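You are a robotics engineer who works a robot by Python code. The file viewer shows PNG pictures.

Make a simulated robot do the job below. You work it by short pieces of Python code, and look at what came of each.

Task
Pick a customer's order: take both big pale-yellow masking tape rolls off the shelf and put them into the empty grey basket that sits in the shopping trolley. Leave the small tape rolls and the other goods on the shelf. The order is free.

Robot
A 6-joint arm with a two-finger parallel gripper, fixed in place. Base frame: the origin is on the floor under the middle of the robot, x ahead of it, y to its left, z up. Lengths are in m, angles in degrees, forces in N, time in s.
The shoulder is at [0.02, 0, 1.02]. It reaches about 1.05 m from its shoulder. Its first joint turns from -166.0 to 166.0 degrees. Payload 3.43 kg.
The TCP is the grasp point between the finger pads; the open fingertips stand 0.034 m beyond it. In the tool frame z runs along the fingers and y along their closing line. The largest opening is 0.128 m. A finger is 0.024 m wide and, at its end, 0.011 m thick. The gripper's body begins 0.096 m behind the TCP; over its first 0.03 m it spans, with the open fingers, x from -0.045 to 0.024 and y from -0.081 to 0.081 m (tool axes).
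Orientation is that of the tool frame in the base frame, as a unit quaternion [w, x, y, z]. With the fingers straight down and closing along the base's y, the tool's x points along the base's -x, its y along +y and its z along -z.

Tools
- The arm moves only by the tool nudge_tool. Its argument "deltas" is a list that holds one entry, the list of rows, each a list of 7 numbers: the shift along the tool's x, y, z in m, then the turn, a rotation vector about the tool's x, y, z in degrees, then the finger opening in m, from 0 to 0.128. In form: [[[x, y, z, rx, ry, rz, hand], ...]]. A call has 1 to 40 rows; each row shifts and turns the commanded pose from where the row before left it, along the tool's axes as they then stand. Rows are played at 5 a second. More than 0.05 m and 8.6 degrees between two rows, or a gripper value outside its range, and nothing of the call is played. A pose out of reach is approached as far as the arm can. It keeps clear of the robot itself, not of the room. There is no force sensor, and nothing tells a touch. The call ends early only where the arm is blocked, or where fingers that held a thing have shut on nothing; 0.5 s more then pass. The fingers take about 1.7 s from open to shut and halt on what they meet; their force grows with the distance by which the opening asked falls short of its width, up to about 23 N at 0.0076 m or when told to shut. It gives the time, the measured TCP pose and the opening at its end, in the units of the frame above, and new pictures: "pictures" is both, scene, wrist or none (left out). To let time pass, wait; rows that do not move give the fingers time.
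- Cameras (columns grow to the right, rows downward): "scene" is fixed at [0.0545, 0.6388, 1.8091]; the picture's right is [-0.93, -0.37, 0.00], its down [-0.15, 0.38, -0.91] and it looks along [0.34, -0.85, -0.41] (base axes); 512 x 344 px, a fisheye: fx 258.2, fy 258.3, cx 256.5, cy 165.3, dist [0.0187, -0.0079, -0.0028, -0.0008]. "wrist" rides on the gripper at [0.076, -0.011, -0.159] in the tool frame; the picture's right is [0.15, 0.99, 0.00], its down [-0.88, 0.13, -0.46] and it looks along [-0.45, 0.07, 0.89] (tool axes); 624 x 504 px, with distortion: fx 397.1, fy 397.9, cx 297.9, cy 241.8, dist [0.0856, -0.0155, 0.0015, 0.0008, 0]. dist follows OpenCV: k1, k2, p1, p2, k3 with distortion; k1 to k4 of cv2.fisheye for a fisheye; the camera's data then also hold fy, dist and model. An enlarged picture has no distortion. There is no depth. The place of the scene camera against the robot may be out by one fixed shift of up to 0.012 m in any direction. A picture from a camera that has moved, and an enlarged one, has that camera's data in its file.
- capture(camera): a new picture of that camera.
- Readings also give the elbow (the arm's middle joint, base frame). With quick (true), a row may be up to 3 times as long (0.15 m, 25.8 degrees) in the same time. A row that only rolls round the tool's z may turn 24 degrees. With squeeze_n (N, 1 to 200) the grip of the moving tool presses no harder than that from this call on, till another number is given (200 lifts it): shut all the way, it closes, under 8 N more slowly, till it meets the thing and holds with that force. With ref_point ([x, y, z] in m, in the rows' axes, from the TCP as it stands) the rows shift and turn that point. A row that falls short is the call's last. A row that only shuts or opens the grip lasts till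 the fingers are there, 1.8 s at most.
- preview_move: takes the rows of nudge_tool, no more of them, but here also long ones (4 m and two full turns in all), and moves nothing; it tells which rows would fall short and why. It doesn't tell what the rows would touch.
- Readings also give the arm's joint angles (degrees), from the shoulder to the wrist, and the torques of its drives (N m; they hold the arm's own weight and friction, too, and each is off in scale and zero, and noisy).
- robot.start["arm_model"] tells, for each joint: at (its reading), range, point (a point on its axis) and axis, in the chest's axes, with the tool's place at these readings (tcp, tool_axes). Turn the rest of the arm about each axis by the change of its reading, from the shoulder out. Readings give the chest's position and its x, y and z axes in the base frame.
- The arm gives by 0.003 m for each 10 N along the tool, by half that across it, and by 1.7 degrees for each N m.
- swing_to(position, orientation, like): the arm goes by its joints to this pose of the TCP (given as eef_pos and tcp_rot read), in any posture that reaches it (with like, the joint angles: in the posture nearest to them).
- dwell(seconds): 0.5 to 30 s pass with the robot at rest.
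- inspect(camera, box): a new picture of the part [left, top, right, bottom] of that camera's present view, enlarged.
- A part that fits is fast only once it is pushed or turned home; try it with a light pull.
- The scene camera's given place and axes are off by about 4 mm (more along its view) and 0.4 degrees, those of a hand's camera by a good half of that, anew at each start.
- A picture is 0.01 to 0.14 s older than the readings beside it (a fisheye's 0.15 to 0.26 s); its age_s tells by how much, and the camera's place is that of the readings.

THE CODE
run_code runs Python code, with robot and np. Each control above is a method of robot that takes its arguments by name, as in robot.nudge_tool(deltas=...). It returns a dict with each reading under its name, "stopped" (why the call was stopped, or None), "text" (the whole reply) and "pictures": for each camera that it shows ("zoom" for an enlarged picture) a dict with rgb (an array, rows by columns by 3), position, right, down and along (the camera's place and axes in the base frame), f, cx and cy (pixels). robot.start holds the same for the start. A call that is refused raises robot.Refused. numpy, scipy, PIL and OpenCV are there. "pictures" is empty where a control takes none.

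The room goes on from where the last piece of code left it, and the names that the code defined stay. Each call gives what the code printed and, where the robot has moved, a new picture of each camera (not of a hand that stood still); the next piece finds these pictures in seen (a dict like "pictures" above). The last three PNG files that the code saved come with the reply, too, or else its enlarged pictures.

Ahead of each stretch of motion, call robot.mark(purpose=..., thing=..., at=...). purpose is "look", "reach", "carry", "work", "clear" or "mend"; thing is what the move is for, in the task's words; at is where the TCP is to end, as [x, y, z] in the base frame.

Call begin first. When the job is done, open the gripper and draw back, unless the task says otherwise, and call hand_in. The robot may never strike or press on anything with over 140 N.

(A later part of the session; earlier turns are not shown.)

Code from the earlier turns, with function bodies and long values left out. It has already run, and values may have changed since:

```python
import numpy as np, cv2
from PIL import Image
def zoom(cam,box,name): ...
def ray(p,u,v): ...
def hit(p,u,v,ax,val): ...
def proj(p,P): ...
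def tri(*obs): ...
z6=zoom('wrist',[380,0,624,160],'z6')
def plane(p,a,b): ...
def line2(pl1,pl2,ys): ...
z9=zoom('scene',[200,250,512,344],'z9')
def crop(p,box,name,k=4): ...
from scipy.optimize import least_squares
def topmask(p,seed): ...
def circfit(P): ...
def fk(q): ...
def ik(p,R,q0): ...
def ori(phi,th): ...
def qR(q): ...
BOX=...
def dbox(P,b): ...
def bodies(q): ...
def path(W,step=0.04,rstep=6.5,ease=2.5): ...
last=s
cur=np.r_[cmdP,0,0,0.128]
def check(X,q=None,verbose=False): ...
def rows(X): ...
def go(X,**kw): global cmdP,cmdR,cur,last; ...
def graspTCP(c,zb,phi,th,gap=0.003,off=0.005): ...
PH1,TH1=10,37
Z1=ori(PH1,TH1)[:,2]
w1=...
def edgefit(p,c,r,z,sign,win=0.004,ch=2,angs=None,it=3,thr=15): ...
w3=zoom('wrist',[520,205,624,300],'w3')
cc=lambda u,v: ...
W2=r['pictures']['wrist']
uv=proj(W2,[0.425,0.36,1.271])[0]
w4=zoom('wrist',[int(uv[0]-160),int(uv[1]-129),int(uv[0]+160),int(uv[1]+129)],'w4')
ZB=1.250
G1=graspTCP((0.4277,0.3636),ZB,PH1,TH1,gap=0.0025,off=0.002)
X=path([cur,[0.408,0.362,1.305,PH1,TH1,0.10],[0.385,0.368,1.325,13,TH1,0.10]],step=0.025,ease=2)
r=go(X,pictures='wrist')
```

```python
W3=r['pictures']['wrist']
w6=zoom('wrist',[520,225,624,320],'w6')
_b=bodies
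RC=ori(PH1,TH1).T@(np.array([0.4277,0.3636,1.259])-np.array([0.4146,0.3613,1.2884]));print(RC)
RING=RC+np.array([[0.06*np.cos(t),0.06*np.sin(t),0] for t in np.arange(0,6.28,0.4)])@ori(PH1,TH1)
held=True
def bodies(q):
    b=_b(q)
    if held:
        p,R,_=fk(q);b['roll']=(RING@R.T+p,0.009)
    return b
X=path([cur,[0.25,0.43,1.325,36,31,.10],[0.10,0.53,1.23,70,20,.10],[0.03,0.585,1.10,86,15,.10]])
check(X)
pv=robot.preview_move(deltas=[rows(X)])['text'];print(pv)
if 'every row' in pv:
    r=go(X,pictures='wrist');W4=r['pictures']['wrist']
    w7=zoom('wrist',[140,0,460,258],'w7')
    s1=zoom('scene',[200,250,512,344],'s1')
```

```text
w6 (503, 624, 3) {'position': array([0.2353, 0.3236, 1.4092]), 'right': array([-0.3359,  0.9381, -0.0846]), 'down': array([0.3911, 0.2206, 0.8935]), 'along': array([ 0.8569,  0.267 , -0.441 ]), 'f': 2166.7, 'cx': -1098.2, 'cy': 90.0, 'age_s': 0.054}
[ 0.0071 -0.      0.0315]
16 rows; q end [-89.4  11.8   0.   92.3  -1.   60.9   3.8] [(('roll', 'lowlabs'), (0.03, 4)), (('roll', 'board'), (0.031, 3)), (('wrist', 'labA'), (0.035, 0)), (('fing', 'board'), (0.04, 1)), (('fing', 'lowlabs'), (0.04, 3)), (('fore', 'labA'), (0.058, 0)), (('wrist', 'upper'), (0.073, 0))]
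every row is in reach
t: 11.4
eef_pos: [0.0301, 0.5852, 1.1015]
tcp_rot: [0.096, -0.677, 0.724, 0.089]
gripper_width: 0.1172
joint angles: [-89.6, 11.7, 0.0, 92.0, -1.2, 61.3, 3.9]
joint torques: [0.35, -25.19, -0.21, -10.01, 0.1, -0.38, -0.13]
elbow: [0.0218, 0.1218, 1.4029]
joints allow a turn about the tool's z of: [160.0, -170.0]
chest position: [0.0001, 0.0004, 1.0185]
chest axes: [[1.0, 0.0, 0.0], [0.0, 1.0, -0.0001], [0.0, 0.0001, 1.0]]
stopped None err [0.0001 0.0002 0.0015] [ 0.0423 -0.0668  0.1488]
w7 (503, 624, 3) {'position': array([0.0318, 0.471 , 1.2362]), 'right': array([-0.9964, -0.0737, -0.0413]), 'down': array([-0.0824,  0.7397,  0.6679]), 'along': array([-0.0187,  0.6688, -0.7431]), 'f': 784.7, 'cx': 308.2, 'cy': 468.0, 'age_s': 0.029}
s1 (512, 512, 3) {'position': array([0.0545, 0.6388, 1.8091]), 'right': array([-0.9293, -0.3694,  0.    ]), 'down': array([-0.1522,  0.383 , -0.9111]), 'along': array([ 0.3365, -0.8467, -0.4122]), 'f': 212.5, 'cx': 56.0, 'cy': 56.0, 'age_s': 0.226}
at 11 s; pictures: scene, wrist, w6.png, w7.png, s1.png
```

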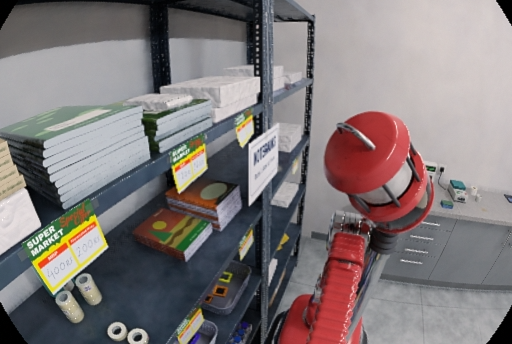

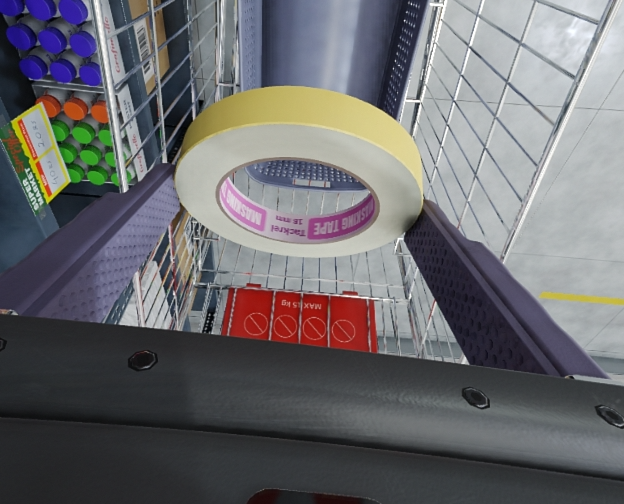

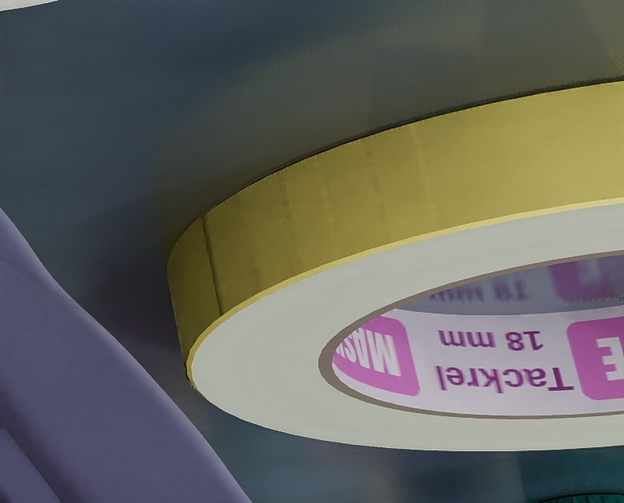

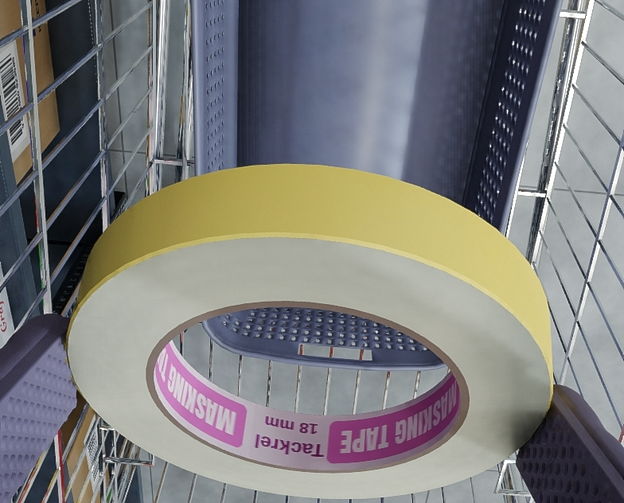

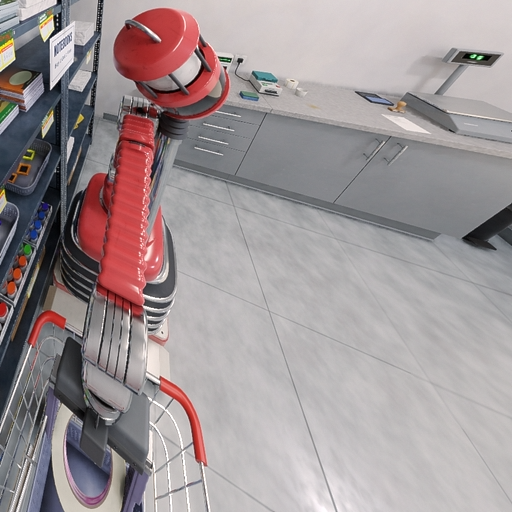

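```python
for z in (0.54,0.57,0.6,0.63):
    print(z,'rim W4',[hit(w7,*q,2,z)[:2] for q in [(191,0),(196,170),(562,0),(506,230),(330,371),(240,356)]],'W0',[hit(z6,*q,2,z)[:2] for q in [(400,108),(620,144)]],'S',[hit(z9,u/5,280+v/5,2,z)[:2] for u,v in [(140,1150),(718,1150),(450,760)]])
for z in (0.44,0.47,0.5,0.53):
    print(z,'floor W4',[hit(w7,*q,2,z)[:2] for q in [(238,0),(238,160),(506,0),(466,195)]],'W0',[hit(z6,*q,2,z)[:2] for q in [(360,72),(620,115)]],'S',[hit(z9,u/5,280+v/5,2,z)[:2] for u,v in [(200,1150),(245,900),(660,1150),(450,900)]])
w8=zoom('wrist',[235,120,385,241],'w8')
w9=zoom('wrist',[180,0,310,105],'w9')
w10=zoom('wrist',[330,0,480,121],'w10')
```

```text
0.54 rim W4 [array([0.1417, 0.6173]), array([0.1408, 0.7509]), array([-0.1441,  0.5939]), array([-0.1465,  0.7811]), array([0.0013, 0.9554]), array([0.0982, 0.946 ])] W0 [array([0.1265, 0.6221]), array([0.1252, 0.796 ])] S [array([0.1265, 0.6497]), array([-0.1455,  0.5416]), array([0.0034, 0.4958])]
0.57 rim W4 [array([0.137, 0.611]), array([0.1361, 0.7389]), array([-0.1366,  0.5886]), array([-0.1388,  0.7677]), array([0.0026, 0.9346]), array([0.0954, 0.9256])] W0 [array([0.1291, 0.607 ]), array([0.1278, 0.7752])] S [array([0.1248, 0.6494]), array([-0.1408,  0.5439]), array([0.0046, 0.4992])]
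0.6 rim W4 [array([0.1323, 0.6047]), array([0.1314, 0.7268]), array([-0.129 ,  0.5833]), array([-0.1311,  0.7544]), array([0.0039, 0.9137]), array([0.0925, 0.9051])] W0 [array([0.1317, 0.592 ]), array([0.1304, 0.7543])] S [array([0.1231, 0.6492]), array([-0.1361,  0.5462]), array([0.0058, 0.5025])]
0.63 rim W4 [array([0.1275, 0.5984]), array([0.1267, 0.7148]), array([-0.1214,  0.578 ]), array([-0.1235,  0.741 ]), array([0.0053, 0.8928]), array([0.0896, 0.8846])] W0 [array([0.1342, 0.5769]), array([0.133 , 0.7335])] S [array([0.1214, 0.6489]), array([-0.1313,  0.5485]), array([0.007 , 0.5059])]
0.44 floor W4 [array([0.1155, 0.6349]), array([0.1135, 0.7771]), array([-0.1208,  0.6155]), array([-0.1223,  0.792 ])] W0 [array([0.0981, 0.6295]), array([0.0963, 0.8548])] S [array([0.1017, 0.6384]), array([0.1041, 0.5709]), array([-0.1318,  0.5456]), array([-0.0103,  0.5254])]
0.47 floor W4 [array([0.1123, 0.6287]), array([0.1104, 0.7656]), array([-0.115 ,  0.6101]), array([-0.1165,  0.7799])] W0 [array([0.1012, 0.6157]), array([0.0995, 0.8343])] S [array([0.1007, 0.6384]), array([0.1031, 0.5724]), array([-0.1278,  0.5477]), array([-0.0089,  0.5279])]
0.5 floor W4 [array([0.1092, 0.6226]), array([0.1073, 0.754 ]), array([-0.1093,  0.6046]), array([-0.1107,  0.7678])] W0 [array([0.1044, 0.6019]), array([0.1028, 0.8137])] S [array([0.0996, 0.6385]), array([0.102 , 0.5739]), array([-0.1237,  0.5497]), array([-0.0075,  0.5303])]
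0.53 floor W4 [array([0.106 , 0.6164]), array([0.1043, 0.7425]), array([-0.1035,  0.5992]), array([-0.1049,  0.7557])] W0 [array([0.1075, 0.5881]), array([0.106 , 0.7932])] S [array([0.0986, 0.6385]), array([0.1009, 0.5753]), array([-0.1196,  0.5517]), array([-0.0061,  0.5328])]
w8 (503, 624, 3) {'position': array([0.0318, 0.471 , 1.2362]), 'right': array([-0.9964, -0.0737, -0.0413]), 'down': array([-0.0824,  0.7397,  0.6679]), 'along': array([-0.0187,  0.6688, -0.7431]), 'f': 1657.3, 'cx': 262.0, 'cy': 505.1, 'age_s': 0.029}
w9 (503, 624, 3) {'position': array([0.0318, 0.471 , 1.2362]), 'right': array([-0.9964, -0.0737, -0.0413]), 'down': array([-0.0824,  0.7397,  0.6679]), 'along': array([-0.0187,  0.6688, -0.7431]), 'f': 1933.2, 'cx': 565.5, 'cy': 1151.8, 'age_s': 0.029}
w10 (503, 624, 3) {'position': array([0.0318, 0.471 , 1.2362]), 'right': array([-0.9964, -0.0737, -0.0413]), 'down': array([-0.0824,  0.7397,  0.6679]), 'along': array([-0.0187,  0.6688, -0.7431]), 'f': 1689.1, 'cx': -132.6, 'cy': 1002.4, 'age_s': 0.029}
at 11 s; pictures: w8.png, w9.png, w10.png
```

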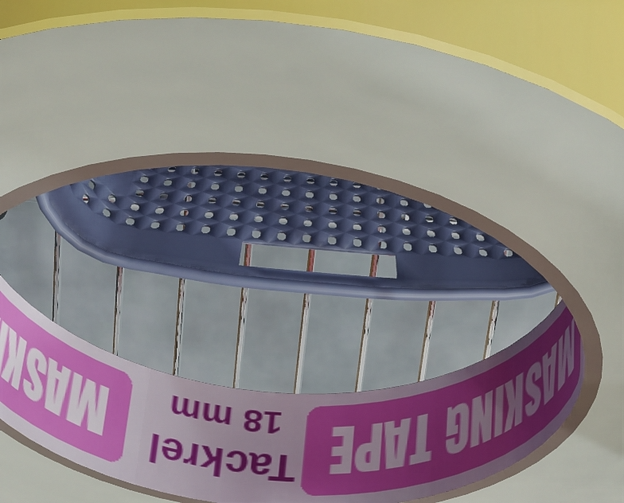

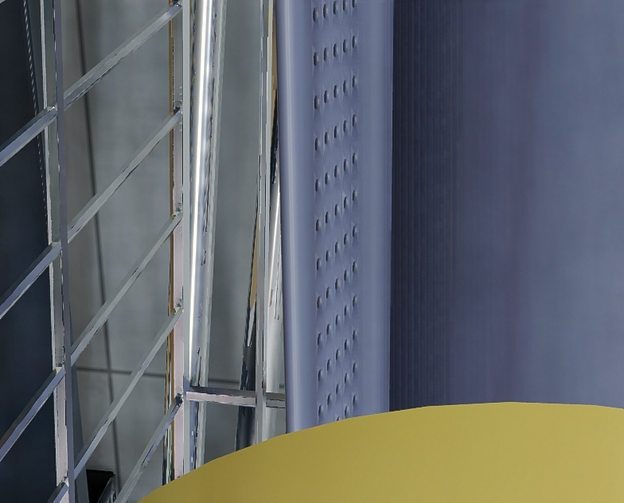

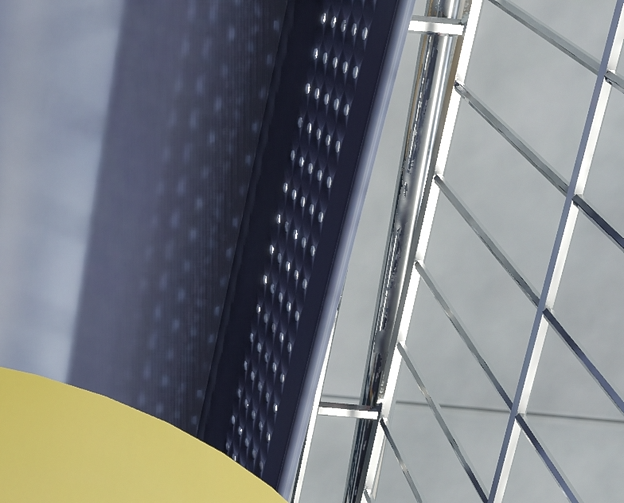

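```python
BOX['tfront']=([-0.22,0.40,0.45],[0.22,0.44,0.895])
BOX['bnear']=([-0.135,0.505,0.5],[0.135,0.535,0.607]);BOX['bfar']=([-0.135,0.885,0.5],[0.135,0.915,0.607])
BOX['bR']=([0.108,0.505,0.5],[0.135,0.915,0.607]);BOX['bL']=([-0.135,0.505,0.5],[-0.108,0.915,0.607])
P1=np.array([0.0,0.675,0.52+0.009])-ori(90,27)@RC;print(P1)
X=path([cur,[0.008,0.645,0.90,90,20,.10],[P1[0],P1[1],P1[2]+0.09,90,27,.10]])
q=check(X);check(path([X[-1],[*P1,90,27,.1]]),q)
pv=robot.preview_move(deltas=[rows(X)])['text'];print(pv)
```

```text
[-0.      0.667   0.5603]
14 rows; q end [-92.1  54.2   0.  100.7  26.4  -2.1 -24.6] [(('fing', 'bR'), (0.033, 13)), (('fing', 'bL'), (0.033, 13)), (('roll', 'bR'), (0.041, 13)), (('roll', 'bL'), (0.041, 13)), (('wrist', 'tfront'), (0.045, 13)), (('fore', 'tfront'), (0.049, 13)), (('cam', 'tfront'), (0.049, 13))]
5 rows; q end [-92.1  65.6   0.   94.6   7.5  -7.2  -5.6] [(('fore', 'tfront'), (0.024, 4)), (('fing', 'bR'), (0.032, 0)), (('fing', 'bL'), (0.032, 4)), (('hand', 'bR'), (0.033, 4)), (('hand', 'bL'), (0.033, 4)), (('cam', 'bnear'), (0.038, 4)), (('roll', 'bR'), (0.039, 1))]
would fall short: row 3, 4, 5, 6, 7, 8, 9, 10, 11, 12, 13, 14 (row 3: the arm would meet the robot's body; short by 0.034 m and 1.0 degrees; another posture of the arm reaches the last pose)
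at 11 s; pictures: scene, wrist
```

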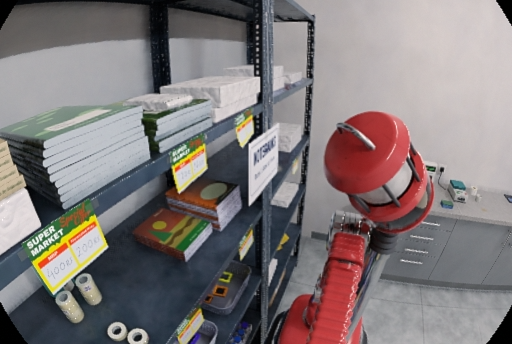

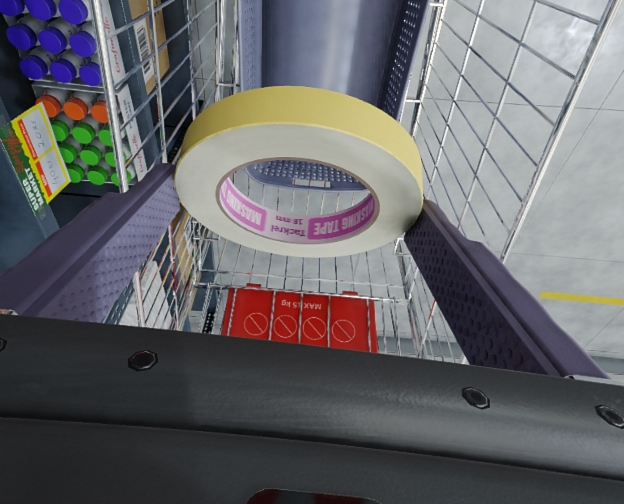

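```python
def pol(az,r): return np.array([0.02+r*np.cos(np.radians(az)),r*np.sin(np.radians(az))])
for az in (90,89,88,87,86,85,84,82,80):
    X=path([cur,[*pol(az,0.645),0.90,az,17,.10],[*pol(az,0.67),0.56,az,18,.10]])
    print(az,X[-1,:3],len(X),robot.preview_move(deltas=[rows(X)])['text'])
```

```text
90 [0.02 0.67 0.56] 17 would fall short: row 5, 6 (row 5: the arm would meet the robot's body; short by 0.026 m and 1.0 degrees; another posture of the arm reaches the last pose)
89 [0.0317 0.6699 0.56  ] 17 every row is in reach
88 [0.0434 0.6696 0.56  ] 17 every row is in reach
87 [0.0551 0.6691 0.56  ] 17 every row is in reach
86 [0.0667 0.6684 0.56  ] 17 every row is in reach
85 [0.0784 0.6675 0.56  ] 17 every row is in reach
84 [0.09   0.6663 0.56  ] 17 every row is in reach
82 [0.1132 0.6635 0.56  ] 17 every row is in reach
80 [0.1363 0.6598 0.56  ] 17 every row is in reach
at 11 s; pictures: scene, wrist
```

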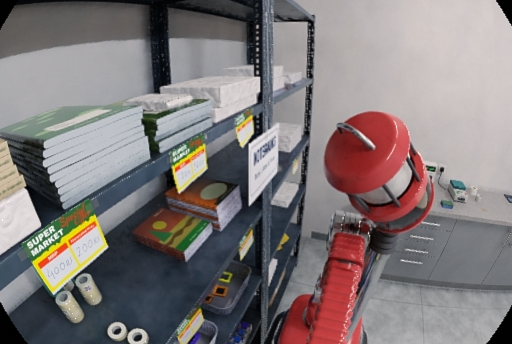

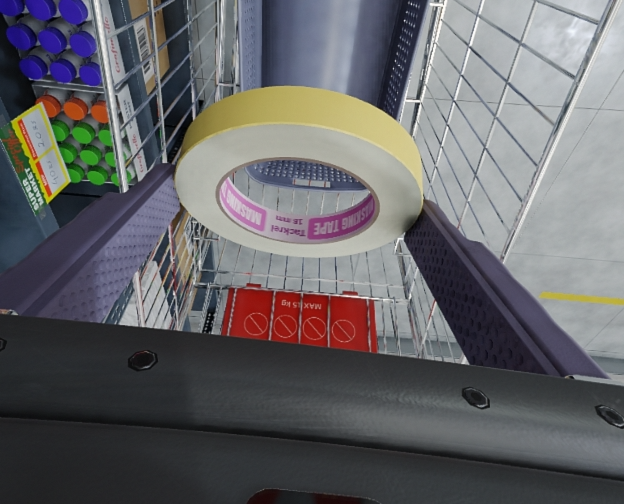

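```python
THP=21
P1=np.array([0.010,0.675,0.52+0.009])-ori(91,THP)@RC;print(P1)
X=path([cur,[0.034,0.635,0.93,89,17,.10],[P1[0]+0.002,P1[1],P1[2]+0.10,91,THP,.10]])
X2=path([X[-1],[*P1,91,THP,.1]])
q=check(X,verbose=True);check(X2,q)
pv=robot.preview_move(deltas=[rows(np.r_[X,X2])])['text'];print(pv)
if 'every row' in pv:
    robot.mark(purpose='carry',thing='first big masking tape roll',at=[float(v) for v in P1])
    r=go(X,pictures='wrist');W5=r['pictures']['wrist']
    w11=zoom('wrist',[0,0,312,252],'w11')
    w12=zoom('wrist',[312,0,624,252],'w12')
    s2=zoom('scene',[200,250,512,344],'s2')
```

```text
[0.0101 0.6703 0.5609]
0 [ 0.0305  0.5876  1.0927 86.1588 15.0769  0.1   ] [-89.  12.   0.  93.  -1.  60.   4.] 0.0
1 [ 0.0316  0.5954  1.0708 86.6285 15.313   0.1   ] [-89.  14.   0.  94.  -1.  57.   3.] 0.0
2 [ 0.033   0.6077  1.034  87.376  15.7253  0.1   ] [-89.  17.   0.  96.  -1.  52.   2.] 0.0
3 [ 0.0337  0.619   0.9969 88.0554 16.1621  0.1   ] [-89.  20.   0.  97.  -0.  47.   1.] 0.0
4 [ 0.034   0.6288  0.9593 88.6372 16.6246  0.1   ] [-89.  23.   0.  98.  -0.  43.   0.] 0.0
5 [ 0.034   0.6366  0.9213 89.0938 17.1134  0.1   ] [-89.  26.   0.  99.   0.  38.  -1.] 0.0
6 [ 0.0332  0.6436  0.8832 89.4975 17.6249  0.1   ] [-89.  30.   0. 100.   0.  33.  -1.] 0.0
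7 [ 0.0314  0.6502  0.8449 89.8779 18.1575  0.1   ] [-89.  33.   0. 100.   1.  28.  -2.] 0.0
8 [ 0.0287  0.6561  0.8067 90.2227 18.711   0.1   ] [-89.  37.   0. 100.   1.  24.  -2.] 0.0
9 [ 0.0253  0.6613  0.7684 90.52   19.2851  0.1   ] [-89.  42.   0.  99.   1.  20.  -2.] 0.0
10 [ 0.0211  0.6656  0.73   90.7578 19.8798  0.1   ] [-90.  46.   0.  99.   1.  16.  -2.] 0.0
11 [ 0.0163  0.6687  0.6916 90.9248 20.4944  0.1   ] [-90.  50.   0.  97.   1.  12.  -2.] 0.0
12 [ 0.0132  0.67    0.6686 90.9864 20.8724  0.1   ] [-91.  53.   0.  97.   1.  10.  -1.] 0.0
13 [ 0.0121  0.6703  0.6609 91.     21.      0.1   ] [-91.  54.   0.  96.   1.   9.  -1.] 0.0
14 rows; q end [-90.6  53.8   0.   96.3   0.9   9.   -1.2] [(('fing', 'bR'), (0.027, 13)), (('roll', 'bR'), (0.034, 13)), (('fing', 'bL'), (0.048, 13)), (('roll', 'bL'), (0.055, 13)), (('hand', 'tR'), (0.058, 8)), (('cam', 'tfront'), (0.06, 9)), (('fing', 'tR'), (0.065, 5))]
5 rows; q end [-90.8  66.    0.   90.    1.2   3.   -1.4] [(('fing', 'bR'), (0.021, 1)), (('roll', 'bR'), (0.028, 1)), (('hand', 'bR'), (0.034, 4)), (('fing', 'bL'), (0.042, 4)), (('fore', 'tfront'), (0.043, 4)), (('hand', 'bL'), (0.046, 4)), (('roll', 'bL'), (0.049, 4))]
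every row is in reach
t: 14.5
eef_pos: [0.0117, 0.6698, 0.6633]
tcp_rot: [-0.127, 0.701, -0.689, -0.131]
gripper_width: 0.1172
joint angles: [-90.7, 53.4, 0.0, 96.4, 1.3, 9.2, -1.6]
joint torques: [0.45, -38.83, -0.06, -6.24, 0.06, -0.54, 0.01]
elbow: [0.0168, 0.3449, 1.2262]
joints allow a turn about the tool's z of: [170.0, -170.0]
chest position: [0.0001, 0.0004, 1.0185]
chest axes: [[1.0, 0.0, 0.0], [0.0, 1.0, -0.0001], [0.0, 0.0001, 1.0]]
stopped None err [-0.0004 -0.0005  0.0024] [0.0289 0.1418 0.0154]
w11 (503, 624, 3) {'position': array([0.0247, 0.5436, 0.7853]), 'right': array([-0.9866, -0.1557, -0.0503]), 'down': array([-0.1413,  0.6565,  0.741 ]), 'along': array([-0.0822,  0.7382, -0.6697]), 'f': 814.0, 'cx': 591.3, 'cy': 482.1, 'age_s': 0.036}
w12 (503, 624, 3) {'position': array([0.0247, 0.5436, 0.7853]), 'right': array([-0.9866, -0.1557, -0.0503]), 'down': array([-0.1413,  0.6565,  0.741 ]), 'along': array([-0.0822,  0.7382, -0.6697]), 'f': 814.0, 'cx': -20.7, 'cy': 482.1, 'age_s': 0.036}
s2 (512, 512, 3) {'position': array([0.0545, 0.6388, 1.8091]), 'right': array([-0.9293, -0.3694,  0.    ]), 'down': array([-0.1522,  0.383 , -0.9111]), 'along': array([ 0.3365, -0.8467, -0.4122]), 'f': 212.5, 'cx': 56.0, 'cy': 56.0, 'age_s': 0.232}
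at 15 s; pictures: scene, wrist, w11.png, w12.png, s2.png
```

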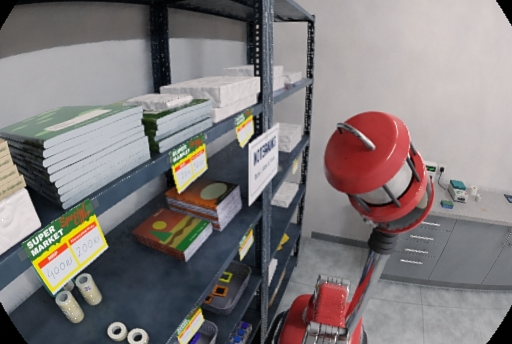

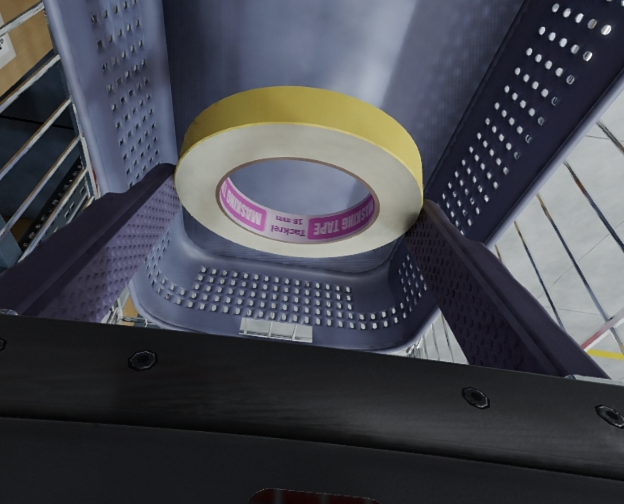

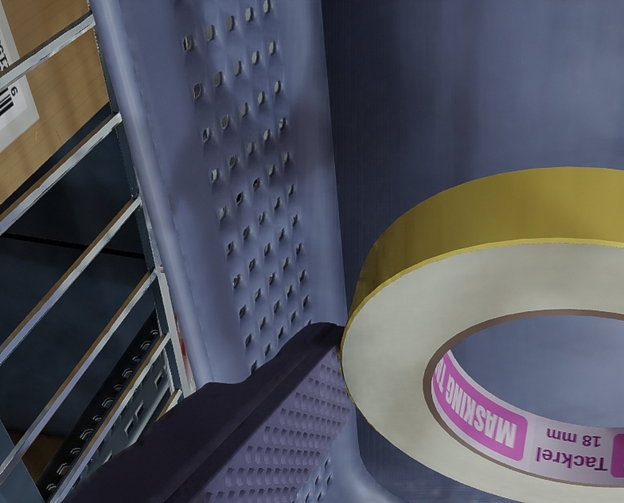

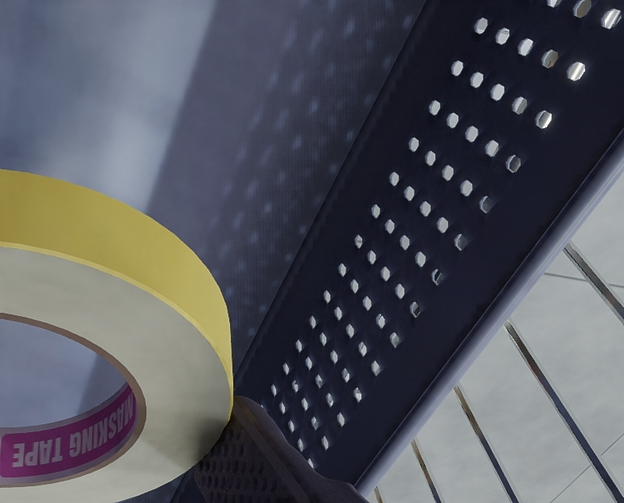

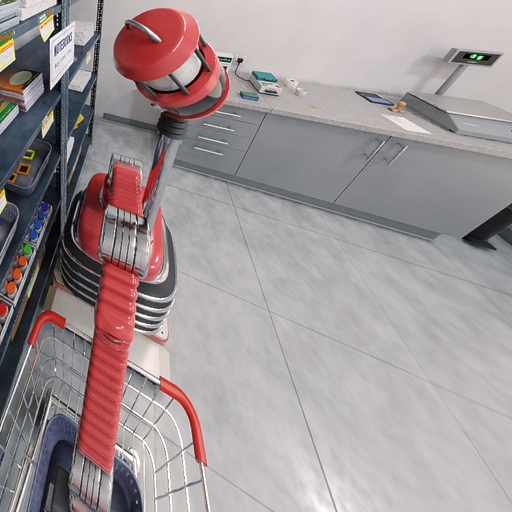

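```python
for z in (0.49,0.50,0.51,0.52,0.53):
    a=[hit(w9,*q,2,z)[:2] for q in [(394,0),(391,400)]]+[hit(w10,*q,2,z)[:2] for q in [(287,0),(199,435)]]
    b=[hit(w11,*q,2,z)[:2] for q in [(321,0),(346,300)]]+[hit(w12,*q,2,z)[:2] for q in [(425,0),(236,376)]]
    print(z,a,b,'widths',round((a[0][0]+a[1][0]-a[2][0]-a[3][0])/2,4),round((b[0][0]+b[1][0]-b[2][0]-b[3][0])/2,4))
w13=zoom('wrist',[170,200,400,386],'w13')
print('slot',tri((w8,238,267),(W5,239,335)),tri((w8,397,279),(W5,312,343)),tri((w8,244,242),(W5,242,318)),tri((w8,395,255),(W5,311,326)))
print('far floor',hit(W5,290,266,2,0.51))
```

```text
0.49 [array([0.1097, 0.6249]), array([0.1089, 0.7606]), array([-0.1092,  0.6083]), array([-0.111 ,  0.7814])] [array([0.1137, 0.6521]), array([0.1135, 0.7734]), array([-0.1153,  0.6123]), array([-0.1168,  0.7715])] widths 0.2194 0.2297
0.5 [array([0.1087, 0.6229]), array([0.1079, 0.7567]), array([-0.1074,  0.6064]), array([-0.109 ,  0.7773])] [array([0.1107, 0.6484]), array([0.1105, 0.7656]), array([-0.1106,  0.6099]), array([-0.1121,  0.7637])] widths 0.2165 0.2219
0.51 [array([0.1076, 0.6208]), array([0.1069, 0.7529]), array([-0.1055,  0.6046]), array([-0.1071,  0.7731])] [array([0.1077, 0.6447]), array([0.1075, 0.7578]), array([-0.1058,  0.6076]), array([-0.1073,  0.756 ])] widths 0.2136 0.2141
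0.52 [array([0.1066, 0.6187]), array([0.1058, 0.749 ]), array([-0.1036,  0.6028]), array([-0.1052,  0.769 ])] [array([0.1047, 0.6411]), array([0.1045, 0.75  ]), array([-0.1011,  0.6053]), array([-0.1025,  0.7483])] widths 0.2106 0.2064
0.53 [array([0.1056, 0.6167]), array([0.1048, 0.7451]), array([-0.1017,  0.6009]), array([-0.1033,  0.7648])] [array([0.1017, 0.6374]), array([0.1015, 0.7422]), array([-0.0964,  0.603 ]), array([-0.0977,  0.7406])] widths 0.2077 0.1986
w13 (503, 624, 3) {'position': array([0.0247, 0.5436, 0.7853]), 'right': array([-0.9866, -0.1557, -0.0503]), 'down': array([-0.1413,  0.6565,  0.741 ]), 'along': array([-0.0822,  0.7382, -0.6697]), 'f': 1085.6, 'cx': 346.6, 'cy': 114.0, 'age_s': 0.036}
slot (array([0.0371, 0.904 , 0.592 ]), [0.0004725859519685253, 0.0004725859519685216]) (array([-0.0365,  0.9036,  0.5913]), [1.433465628299955e-05, 1.4334656283012823e-05]) (array([0.0362, 0.9016, 0.5744]), [0.0003095459104607465, 0.0003095459104607549]) (array([-0.0352,  0.9027,  0.5729]), [0.00046828777384639, 0.0004682877738463643])
far floor [-0.0067  0.8884  0.51  ]
at 15 s; pictures: w13.png
```

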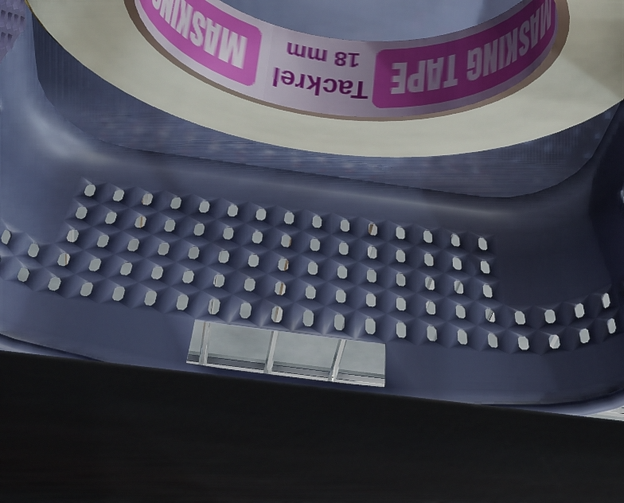

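```python
ZF=0.510
P1=np.array([0.006,0.675,ZF+0.0105])-ori(91.2,THP)@RC;print(P1)
X=path([cur,[*P1,91.2,THP,.1]],step=0.024,ease=3.5)
check(X,verbose=True)
pv=robot.preview_move(deltas=[rows(X)])['text'];print(pv)
if 'every row' in pv:
    robot.mark(purpose='carry',thing='first big masking tape roll',at=[float(v) for v in P1])
    r=go(X,pictures='wrist');W6=r['pictures']['wrist']
    w14=zoom('wrist',[130,50,470,325],'w14')
```

```text
[0.0061 0.6703 0.5524]
0 [ 0.0119  0.6703  0.6575 91.0062 21.      0.1   ] [-91.  54.   0.  96.   1.   9.  -1.] 0.0
1 [ 0.0113  0.6703  0.6474 91.025  21.      0.1   ] [-91.  55.   0.  96.   1.   8.  -1.] 0.0
2 [ 0.0104  0.6703  0.6304 91.0563 21.      0.1   ] [-91.  57.   0.  95.   1.   7.  -1.] 0.0
3 [ 0.0091  0.6703  0.6067 91.1    21.      0.1   ] [-91.  60.   0.  93.   1.   5.  -1.] 0.0
4 [ 0.0078  0.6703  0.5829 91.1437 21.      0.1   ] [-91.  63.   0.  92.   1.   4.  -1.] 0.0
5 [ 0.0068  0.6703  0.566  91.175  21.      0.1   ] [-91.  65.   0.  90.   0.   3.  -0.] 0.0
6 [ 0.0063  0.6703  0.5558 91.1938 21.      0.1   ] [-91.  67.   0.  90.   0.   3.  -0.] 0.0
7 [ 0.0061  0.6703  0.5524 91.2    21.      0.1   ] [-91.  67.   0.  89.   0.   3.  -0.] 0.0
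8 rows; q end [-91.2  67.    0.   89.3   0.2   2.7  -0.2] [(('fing', 'bR'), (0.021, 1)), (('hand', 'bR'), (0.028, 7)), (('roll', 'bR'), (0.029, 2)), (('hand', 'bL'), (0.037, 7)), (('fing', 'bL'), (0.038, 7)), (('fore', 'tfront'), (0.04, 7)), (('cam', 'bnear'), (0.045, 7))]
every row is in reach
t: 16.6
eef_pos: [0.0045, 0.6698, 0.5541]
tcp_rot: [-0.128, 0.702, -0.688, -0.131]
gripper_width: 0.1173
joint angles: [-91.3, 66.6, 0.0, 89.8, 0.0, 2.4, 0.1]
joint torques: [0.05, -37.88, 0.06, -5.18, -0.03, -0.52, -0.02]
elbow: [0.0097, 0.3804, 1.1416]
joints allow a turn about the tool's z of: [190.0, -190.0]
chest position: [0.0001, 0.0004, 1.0185]
chest axes: [[1.0, 0.0, 0.0], [0.0, 1.0, -0.0001], [0.0, 0.0001, 1.0]]
stopped None err [-0.0016 -0.0005  0.0017] [ 0.1095  0.0334 -0.0401]
w14 (503, 624, 3) {'position': array([0.0196, 0.5426, 0.6758]), 'right': array([-0.9865, -0.1554, -0.0512]), 'down': array([-0.1416,  0.6539,  0.7432]), 'along': array([-0.082 ,  0.7404, -0.6671]), 'f': 737.0, 'cx': 308.5, 'cy': 349.5, 'age_s': 0.023}
at 17 s; pictures: scene, wrist, w14.png
```

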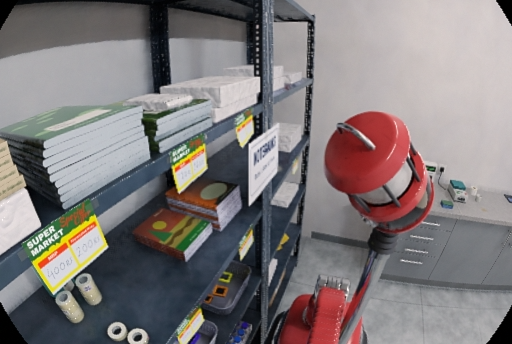

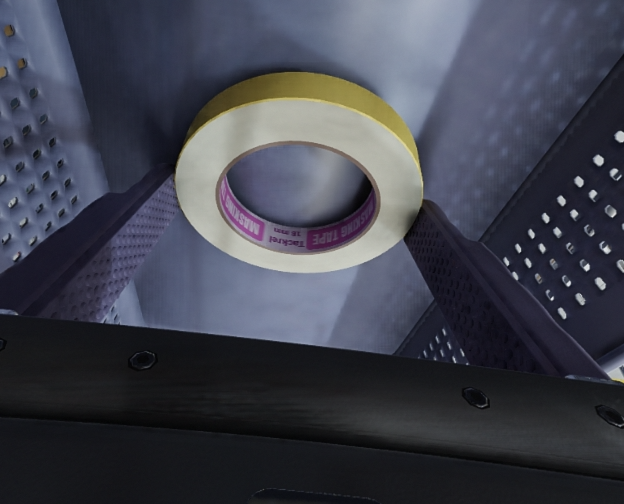

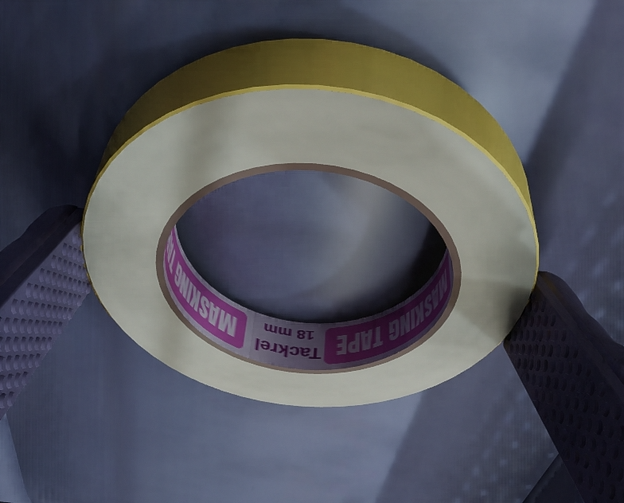

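```python
for p,pts in ((w3,[(238,345),(300,268),(450,207),(600,174),(300,400),(450,425),(600,425)]),(w6,[(192,370),(260,297),(420,238),(600,205),(260,427),(420,448),(600,447)])):
    P=np.array([hit(p,u,v,2,1.2693) for u,v in pts]);c,_=circfit(P)
    f=least_squares(lambda q:np.hypot(P[:,0]-q[0],P[:,1]-q[1])-0.0593,c[:2])
    print(c,f.x,edgefit(p,c[:2],c[2],1.2693,-1,win=0.003))
held=False
PH2,TH2=35,44
C2=np.array([0.454,0.680])
G2=graspTCP(C2,ZB,PH2,TH2,gap=0.0015,off=0.0);Z2=ori(PH2,TH2)[:,2];PG2=G2-0.06*Z2;print(G2,PG2)
c0=cur.copy();c0[5]=.128
XB=path([c0,[0.010,0.668,0.66,90.9,21,.128],[0.042,0.645,0.92,88,22,.128],[0.13,0.625,1.17,72,31,.128],[0.27,0.625,1.32,50,41,.128],[*PG2,PH2,TH2,.128]])
q=check(XB,verbose=True);X2=path([XB[-1],[*G2,PH2,TH2,.128]]);check(X2,q)
print(robot.preview_move(deltas=[rows(np.r_[XB,X2])])['text'])
```

```text
[0.4548 0.6797 0.0588] [0.4545 0.6802] (array([0.454 , 0.6794, 0.0598]), 0.0002, 45)
[0.455  0.6804 0.0587] [0.4543 0.6809] (array([0.4537, 0.6803, 0.0598]), 0.00018, 45)
[0.4417 0.6714 1.2843] [0.4076 0.6475 1.3275]
0 [ 0.0062  0.6703  0.5602 91.1951 21.      0.128 ] [-91.  66.   0.  90.   0.   3.  -0.] 0.0
1 [ 0.0067  0.67    0.5833 91.16   21.      0.128 ] [-91.  63.   0.  92.   0.   4.  -0.] 0.0
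2 [ 0.0081  0.6692  0.6219 91.0484 21.      0.128 ] [-91.  58.   0.  95.   0.   6.  -0.] 0.0
3 [ 0.01    0.668   0.6605 90.898  21.      0.128 ] [-91.  54.   0.  97.   0.   9.  -0.] 0.0
4 [ 0.0125  0.6661  0.699  90.7022 21.026   0.128 ] [-91.  49.   0.  99.   0.  11.  -0.] 0.0
5 [ 0.0159  0.6632  0.7374 90.4334 21.0997  0.128 ] [-90.  45.   0. 100.   0.  14.  -0.] 0.0
6 [ 0.02    0.6597  0.7756 90.0884 21.2169  0.128 ] [-90.  40.   0. 101.   0.  17.  -0.] 0.0
7 [ 0.0249  0.6557  0.8137 89.6634 21.3739  0.128 ] [-90.  36.   0. 102.   0.  21.  -0.] 0.0
8 [ 0.0304  0.6516  0.8518 89.1532 21.5676  0.128 ] [-89.  32.   0. 103.   0.  24.  -0.] 0.0
9 [ 0.0366  0.6478  0.8897 88.5518 21.7952  0.128 ] [-89.  28.   0. 102.   0.  28.  -0.] 0.0
10 [ 0.0434  0.6444  0.9276 87.8392 22.0643  0.128 ] [-88.  25.   0. 102.  -0.  32.   0.] 0.0
11 [ 0.0517  0.6408  0.9651 86.6431 22.6723  0.128 ] [-87.  21.   0. 101.  -0.  35.   1.] 0.0
12 [ 0.0616  0.6371  1.0023 84.8942 23.6698  0.128 ] [-87.  18.   0. 100.  -1.  38.   2.] 0.0
13 [ 0.0731  0.6334  1.039  82.7022 24.9593  0.128 ] [-86.  16.   0.  98.  -2.  41.   4.] 0.0
14 [ 0.0862  0.63    1.0752 80.1522 26.4601  0.128 ] [-85.  13.   0.  97.  -3.  44.   6.] 0.0
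15 [ 0.1009  0.6272  1.1108 77.3161 28.0991  0.128 ] [-84.  11.   0.  94.  -4.  46.   9.] 0.0
16 [ 0.1172  0.6254  1.1457 74.2611 29.8012  0.128 ] [-83.  10.   0.  92.  -6.  49.  11.] 0.0
17 [ 0.1355  0.625   1.1798 71.0557 31.491   0.128 ] [-82.   9.   0.  88.  -7.  52.  14.] 0.0
18 [ 0.1551  0.625   1.213  67.6744 33.2707  0.128 ] [-81.   9.   0.  85.  -9.  54.  16.] 0.0
19 [ 0.1766  0.625   1.2452 64.06   35.1386  0.128 ] [-79.   9.   0.  80. -10.  57.  18.] 0.0
20 [ 0.2007  0.625   1.2753 60.1399 37.0581  0.128 ] [-78.  10.   0.  76. -12.  59.  21.] 0.0
21 [ 0.2289  0.625   1.3017 55.7915 38.9818  0.128 ] [-76.  11.   0.  71. -15.  61.  23.] 0.0
22 [ 0.2632  0.625   1.3188 50.9056 40.7411  0.128 ] [-74.  13.   0.  67. -17.  63.  26.] 0.0
23 [ 0.3015  0.6272  1.3231 46.1097 42.0068  0.128 ] [-72.  16.   0.  63. -19.  63.  29.] 0.0
24 [ 0.3395  0.6334  1.3257 41.8791 42.9531  0.128 ] [-70.  19.   0.  58. -21.  65.  30.] 0.0
25 [ 0.3773  0.6412  1.3271 37.98   43.6345  0.128 ] [-68.  24.   0.  51. -22.  67.  31.] 0.0
26 [ 0.4     0.6459  1.3274 35.7368 43.9236  0.128 ] [-66.  28.   0.  45. -22.  69.  32.] 0.0
27 [ 0.4076  0.6475  1.3275 35.     44.      0.128 ] [-66.  29.   0.  43. -22.  69.  32.] 0.0
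28 rows; q end [-65.9  29.1   0.   43.4 -22.4  69.4  31.5] [(('wrist', 'labC'), (0.022, 27)), (('fing', 'bR'), (0.024, 2)), (('fing', 'lowlabs'), (0.029, 21)), (('hand', 'bR'), (0.035, 0)), (('fing', 'board'), (0.036, 22)), (('fing', 'bL'), (0.038, 0)), (('fore', 'tfront'), (0.042, 0))]
4 rows; q end [-64.   34.    0.   41.9 -21.7  65.6  31.1] [(('fing', 'board'), (0.001, 3)), (('wrist', 'labC'), (0.023, 0)), (('fore', 'labC'), (0.046, 0)), (('fing', 'lowlabs'), (0.056, 0)), (('wrist', 'upper'), (0.068, 0)), (('cam', 'lowlabs'), (0.073, 3)), (('cam', 'board'), (0.076, 3))]
every row is in reach
at 17 s; pictures: scene, wrist
```

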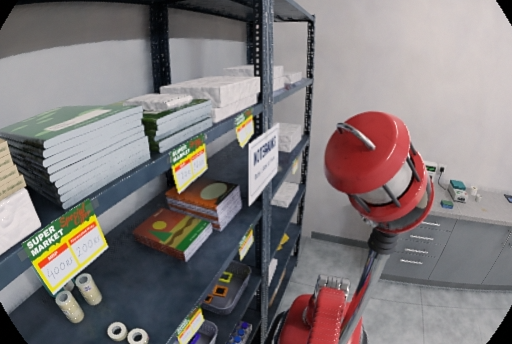

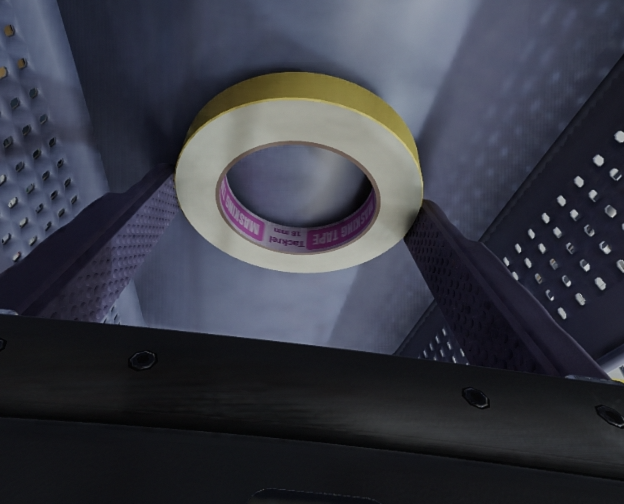

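```python
PH2,TH2=32,45
G2=graspTCP(C2,ZB,PH2,TH2,gap=0.0015,off=0.0);Z2=ori(PH2,TH2)[:,2];PG2=G2-0.06*Z2
XB=path([c0,[0.010,0.668,0.66,90.9,21,.128],[0.042,0.645,0.92,88,22,.128],[0.125,0.625,1.18,72,31,.128],[0.26,0.625,1.33,48,41,.128],[*PG2,PH2,TH2,.128]])
q=check(XB);X2=path([XB[-1],[*G2,PH2,TH2,.128]]);check(X2,q)
pv=robot.preview_move(deltas=[rows(np.r_[XB,X2])])['text'];print(pv)
if 'every row' in pv:
    robot.mark(purpose='clear',thing='first big masking tape roll',at=[float(v) for v in cur[:3]])
    r=go(np.array([c0]),pictures='wrist');Image.fromarray(r['pictures']['wrist']['rgb']).save('rel1.png')
    if r['gripper_width']>0.126:
        robot.mark(purpose='reach',thing='second big masking tape roll',at=[float(v) for v in G2])
        r=go(XB,pictures='wrist');W7=r['pictures']['wrist']
        uv=proj(W7,[*C2,1.269])[0];print(uv)
        w15=zoom('wrist',[int(uv[0]-150),int(uv[1]-121),int(uv[0]+150),int(uv[1]+121)],'w15')
        for z in (1.267,1.2693,1.272):
            c=hit(w15,*proj(w15,[*C2,1.2693])[0],2,z)[:2]
            print(z,edgefit(w15,c,0.0593,z,-1),edgefit(w15,c,0.0402,z,1))
```

```text
28 rows; q end [-67.1  29.4   0.   43.5 -25.7  69.8  35.8] [(('fing', 'bR'), (0.024, 2)), (('wrist', 'labC'), (0.032, 27)), (('hand', 'bR'), (0.035, 0)), (('fing', 'bL'), (0.038, 0)), (('fore', 'tfront'), (0.042, 0)), (('hand', 'bL'), (0.043, 0)), (('fing', 'board'), (0.044, 27))]
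4 rows; q end [-64.9  34.2   0.   42.  -24.9  65.9  35.3] [(('fing', 'board'), (0.001, 3)), (('wrist', 'labC'), (0.033, 0)), (('fore', 'labC'), (0.056, 0)), (('fing', 'lowlabs'), (0.057, 0)), (('cam', 'lowlabs'), (0.071, 3)), (('cam', 'board'), (0.075, 3)), (('wrist', 'upper'), (0.077, 0))]
every row is in reach
t: 17.3
eef_pos: [0.0048, 0.6705, 0.5541]
tcp_rot: [-0.128, 0.702, -0.688, -0.131]
gripper_width: 0.1281
joint angles: [-91.3, 66.7, 0.0, 89.6, 0.0, 2.5, 0.2]
joint torques: [-0.1, -38.57, 0.07, -5.5, 0.11, -0.4, -0.08]
elbow: [0.0101, 0.382, 1.1408]
joints allow a turn about the tool's z of: [190.0, -190.0]
chest position: [0.0001, 0.0004, 1.0185]
chest axes: [[1.0, 0.0, 0.0], [0.0, 1.0, -0.0001], [0.0, 0.0001, 1.0]]
stopped None err [-0.0013  0.0002  0.0017] [ 0.1095  0.0334 -0.0401]
t: 23.4
eef_pos: [0.4025, 0.6514, 1.3281]
tcp_rot: [0.368, -0.258, 0.887, 0.106]
gripper_width: 0.1281
joint angles: [-67.3, 29.7, 0.0, 42.4, -25.6, 70.6, 35.4]
joint torques: [-0.51, -32.37, 0.11, -8.95, -0.43, -0.82, 0.0]
elbow: [0.1102, 0.2162, 1.3453]
joints allow a turn about the tool's z of: [130.0, -200.0]
chest position: [0.0003, 0.0004, 1.0185]
chest axes: [[1.0, 0.0, -0.0002], [0.0, 1.0, -0.0001], [0.0002, 0.0001, 1.0]]
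stopped None err [-0.0023  0.0021  0.0016] [-0.071  -0.0856  0.3923]
[293.6302 173.381 ]
w15 (503, 624, 3) {'position': array([0.2679, 0.5529, 1.3876]), 'right': array([-0.6157,  0.7808, -0.1066]), 'down': array([0.1835, 0.2735, 0.9443]), 'along': array([ 0.7664,  0.5617, -0.3117]), 'f': 837.0, 'cx': 322.2, 'cy': 393.1, 'age_s': 0.038}
1.267 (array([0.4575, 0.679 , 0.06  ]), 0.00017, 90) (array([0.4581, 0.6794, 0.0407]), 0.0001, 90)
1.2693 (array([0.4539, 0.6766, 0.0588]), 0.00018, 90) (array([0.4545, 0.677 , 0.0399]), 0.0001, 90)
1.272 (array([0.4496, 0.6738, 0.0575]), 0.00015, 90) (array([0.4502, 0.6742, 0.039 ]), 0.0001, 90)
at 23 s; pictures: scene, wrist, rel1.png, w15.png
```

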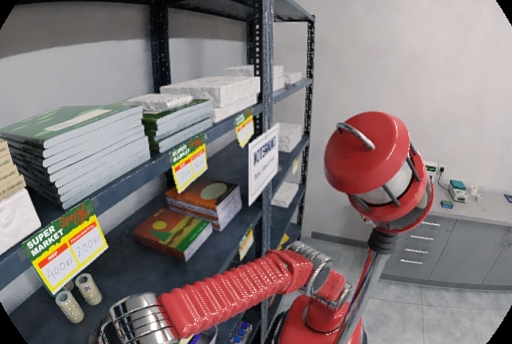

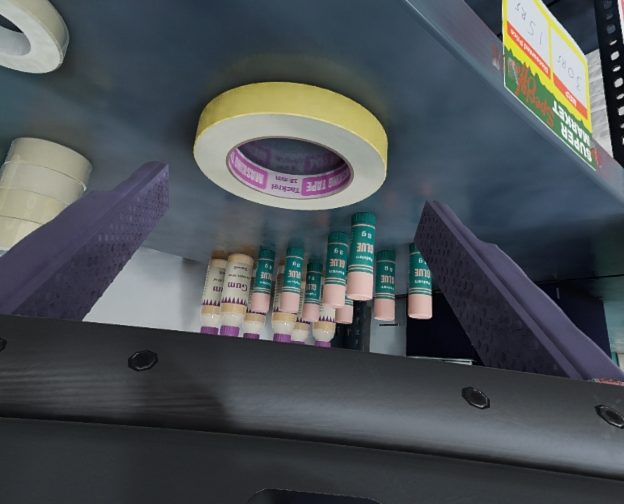

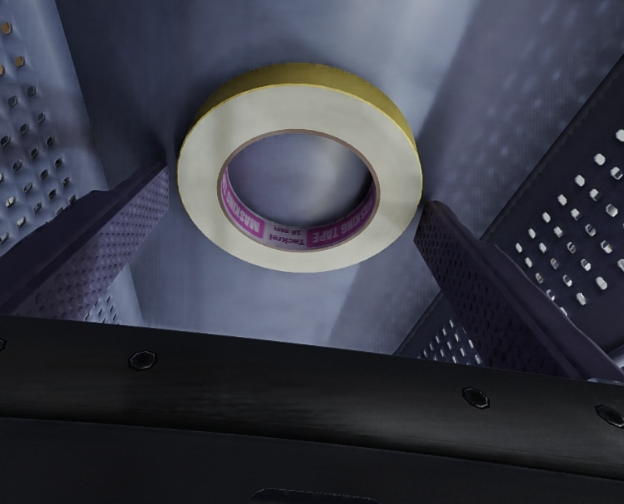

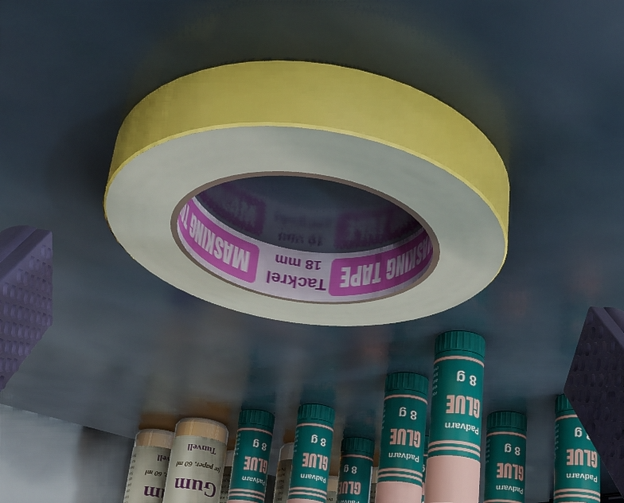

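```python
G2=graspTCP((0.4565,0.6772),1.2495,PH2,TH2,gap=0.0015,off=0.0)
X=path([cur,[*(G2-0.03*Z2),PH2,TH2,.128],[*G2,PH2,TH2,.128]],step=0.018)
check(X)
robot.mark(purpose='reach',thing='second big masking tape roll',at=[float(v) for v in G2])
r=go(X,pictures='wrist')
w16=zoom('wrist',[130,70,470,345],'w16')
Rm=qR(last['tcp_rot']);Pm=np.array(last['eef_pos'])
for z in (1.267,1.2685,1.270):
    c=hit(w16,*proj(w16,[0.4557,0.6778,1.2685])[0],2,z)[:2]
    f=edgefit(w16,c,0.0402,z,1);print(z,f,Rm.T@(np.r_[f[0][:2],z-0.0105]-Pm))
```

```text
6 rows; q end [-64.6  33.8   0.   42.8 -24.8  65.5  35.2] [(('fing', 'board'), (0.001, 5)), (('wrist', 'labC'), (0.032, 0)), (('fore', 'labC'), (0.055, 0)), (('fing', 'lowlabs'), (0.058, 0)), (('cam', 'lowlabs'), (0.07, 5)), (('cam', 'board'), (0.074, 5)), (('wrist', 'upper'), (0.076, 0))]
t: 25.2
eef_pos: [0.4421, 0.6702, 1.2845]
tcp_rot: [0.368, -0.258, 0.887, 0.106]
gripper_width: 0.1281
joint angles: [-64.7, 34.1, 0.0, 41.9, -24.6, 65.9, 34.8]
joint torques: [-0.64, -34.79, -0.34, -9.65, -0.39, -0.89, 0.01]
elbow: [0.131, 0.231, 1.3278]
joints allow a turn about the tool's z of: [130.0, -200.0]
chest position: [0.0003, 0.0004, 1.0185]
chest axes: [[1.0, 0.0, -0.0002], [0.0, 1.0, -0.0001], [0.0002, 0.0001, 1.0]]
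stopped None err [-0.0012  0.0012  0.001 ] [-0.071  -0.0856  0.3923]
w16 (503, 624, 3) {'position': array([0.3069, 0.5733, 1.344 ]), 'right': array([-0.6164,  0.7804, -0.1054]), 'down': array([0.1824, 0.2718, 0.9449]), 'along': array([ 0.7661,  0.5631, -0.3099]), 'f': 735.5, 'cx': 308.5, 'cy': 313.4, 'age_s': 0.042}
1.267 (array([0.4593, 0.682 , 0.0415]), 5e-05, 90) [0.0051 0.0008 0.0345]
1.2685 (array([0.4563, 0.6799, 0.0407]), 5e-05, 90) [0.0066 0.0006 0.0309]
1.27 (array([0.4533, 0.6778, 0.0398]), 5e-05, 90) [0.0081 0.0004 0.0272]
at 25 s; pictures: scene, wrist, w16.png
```

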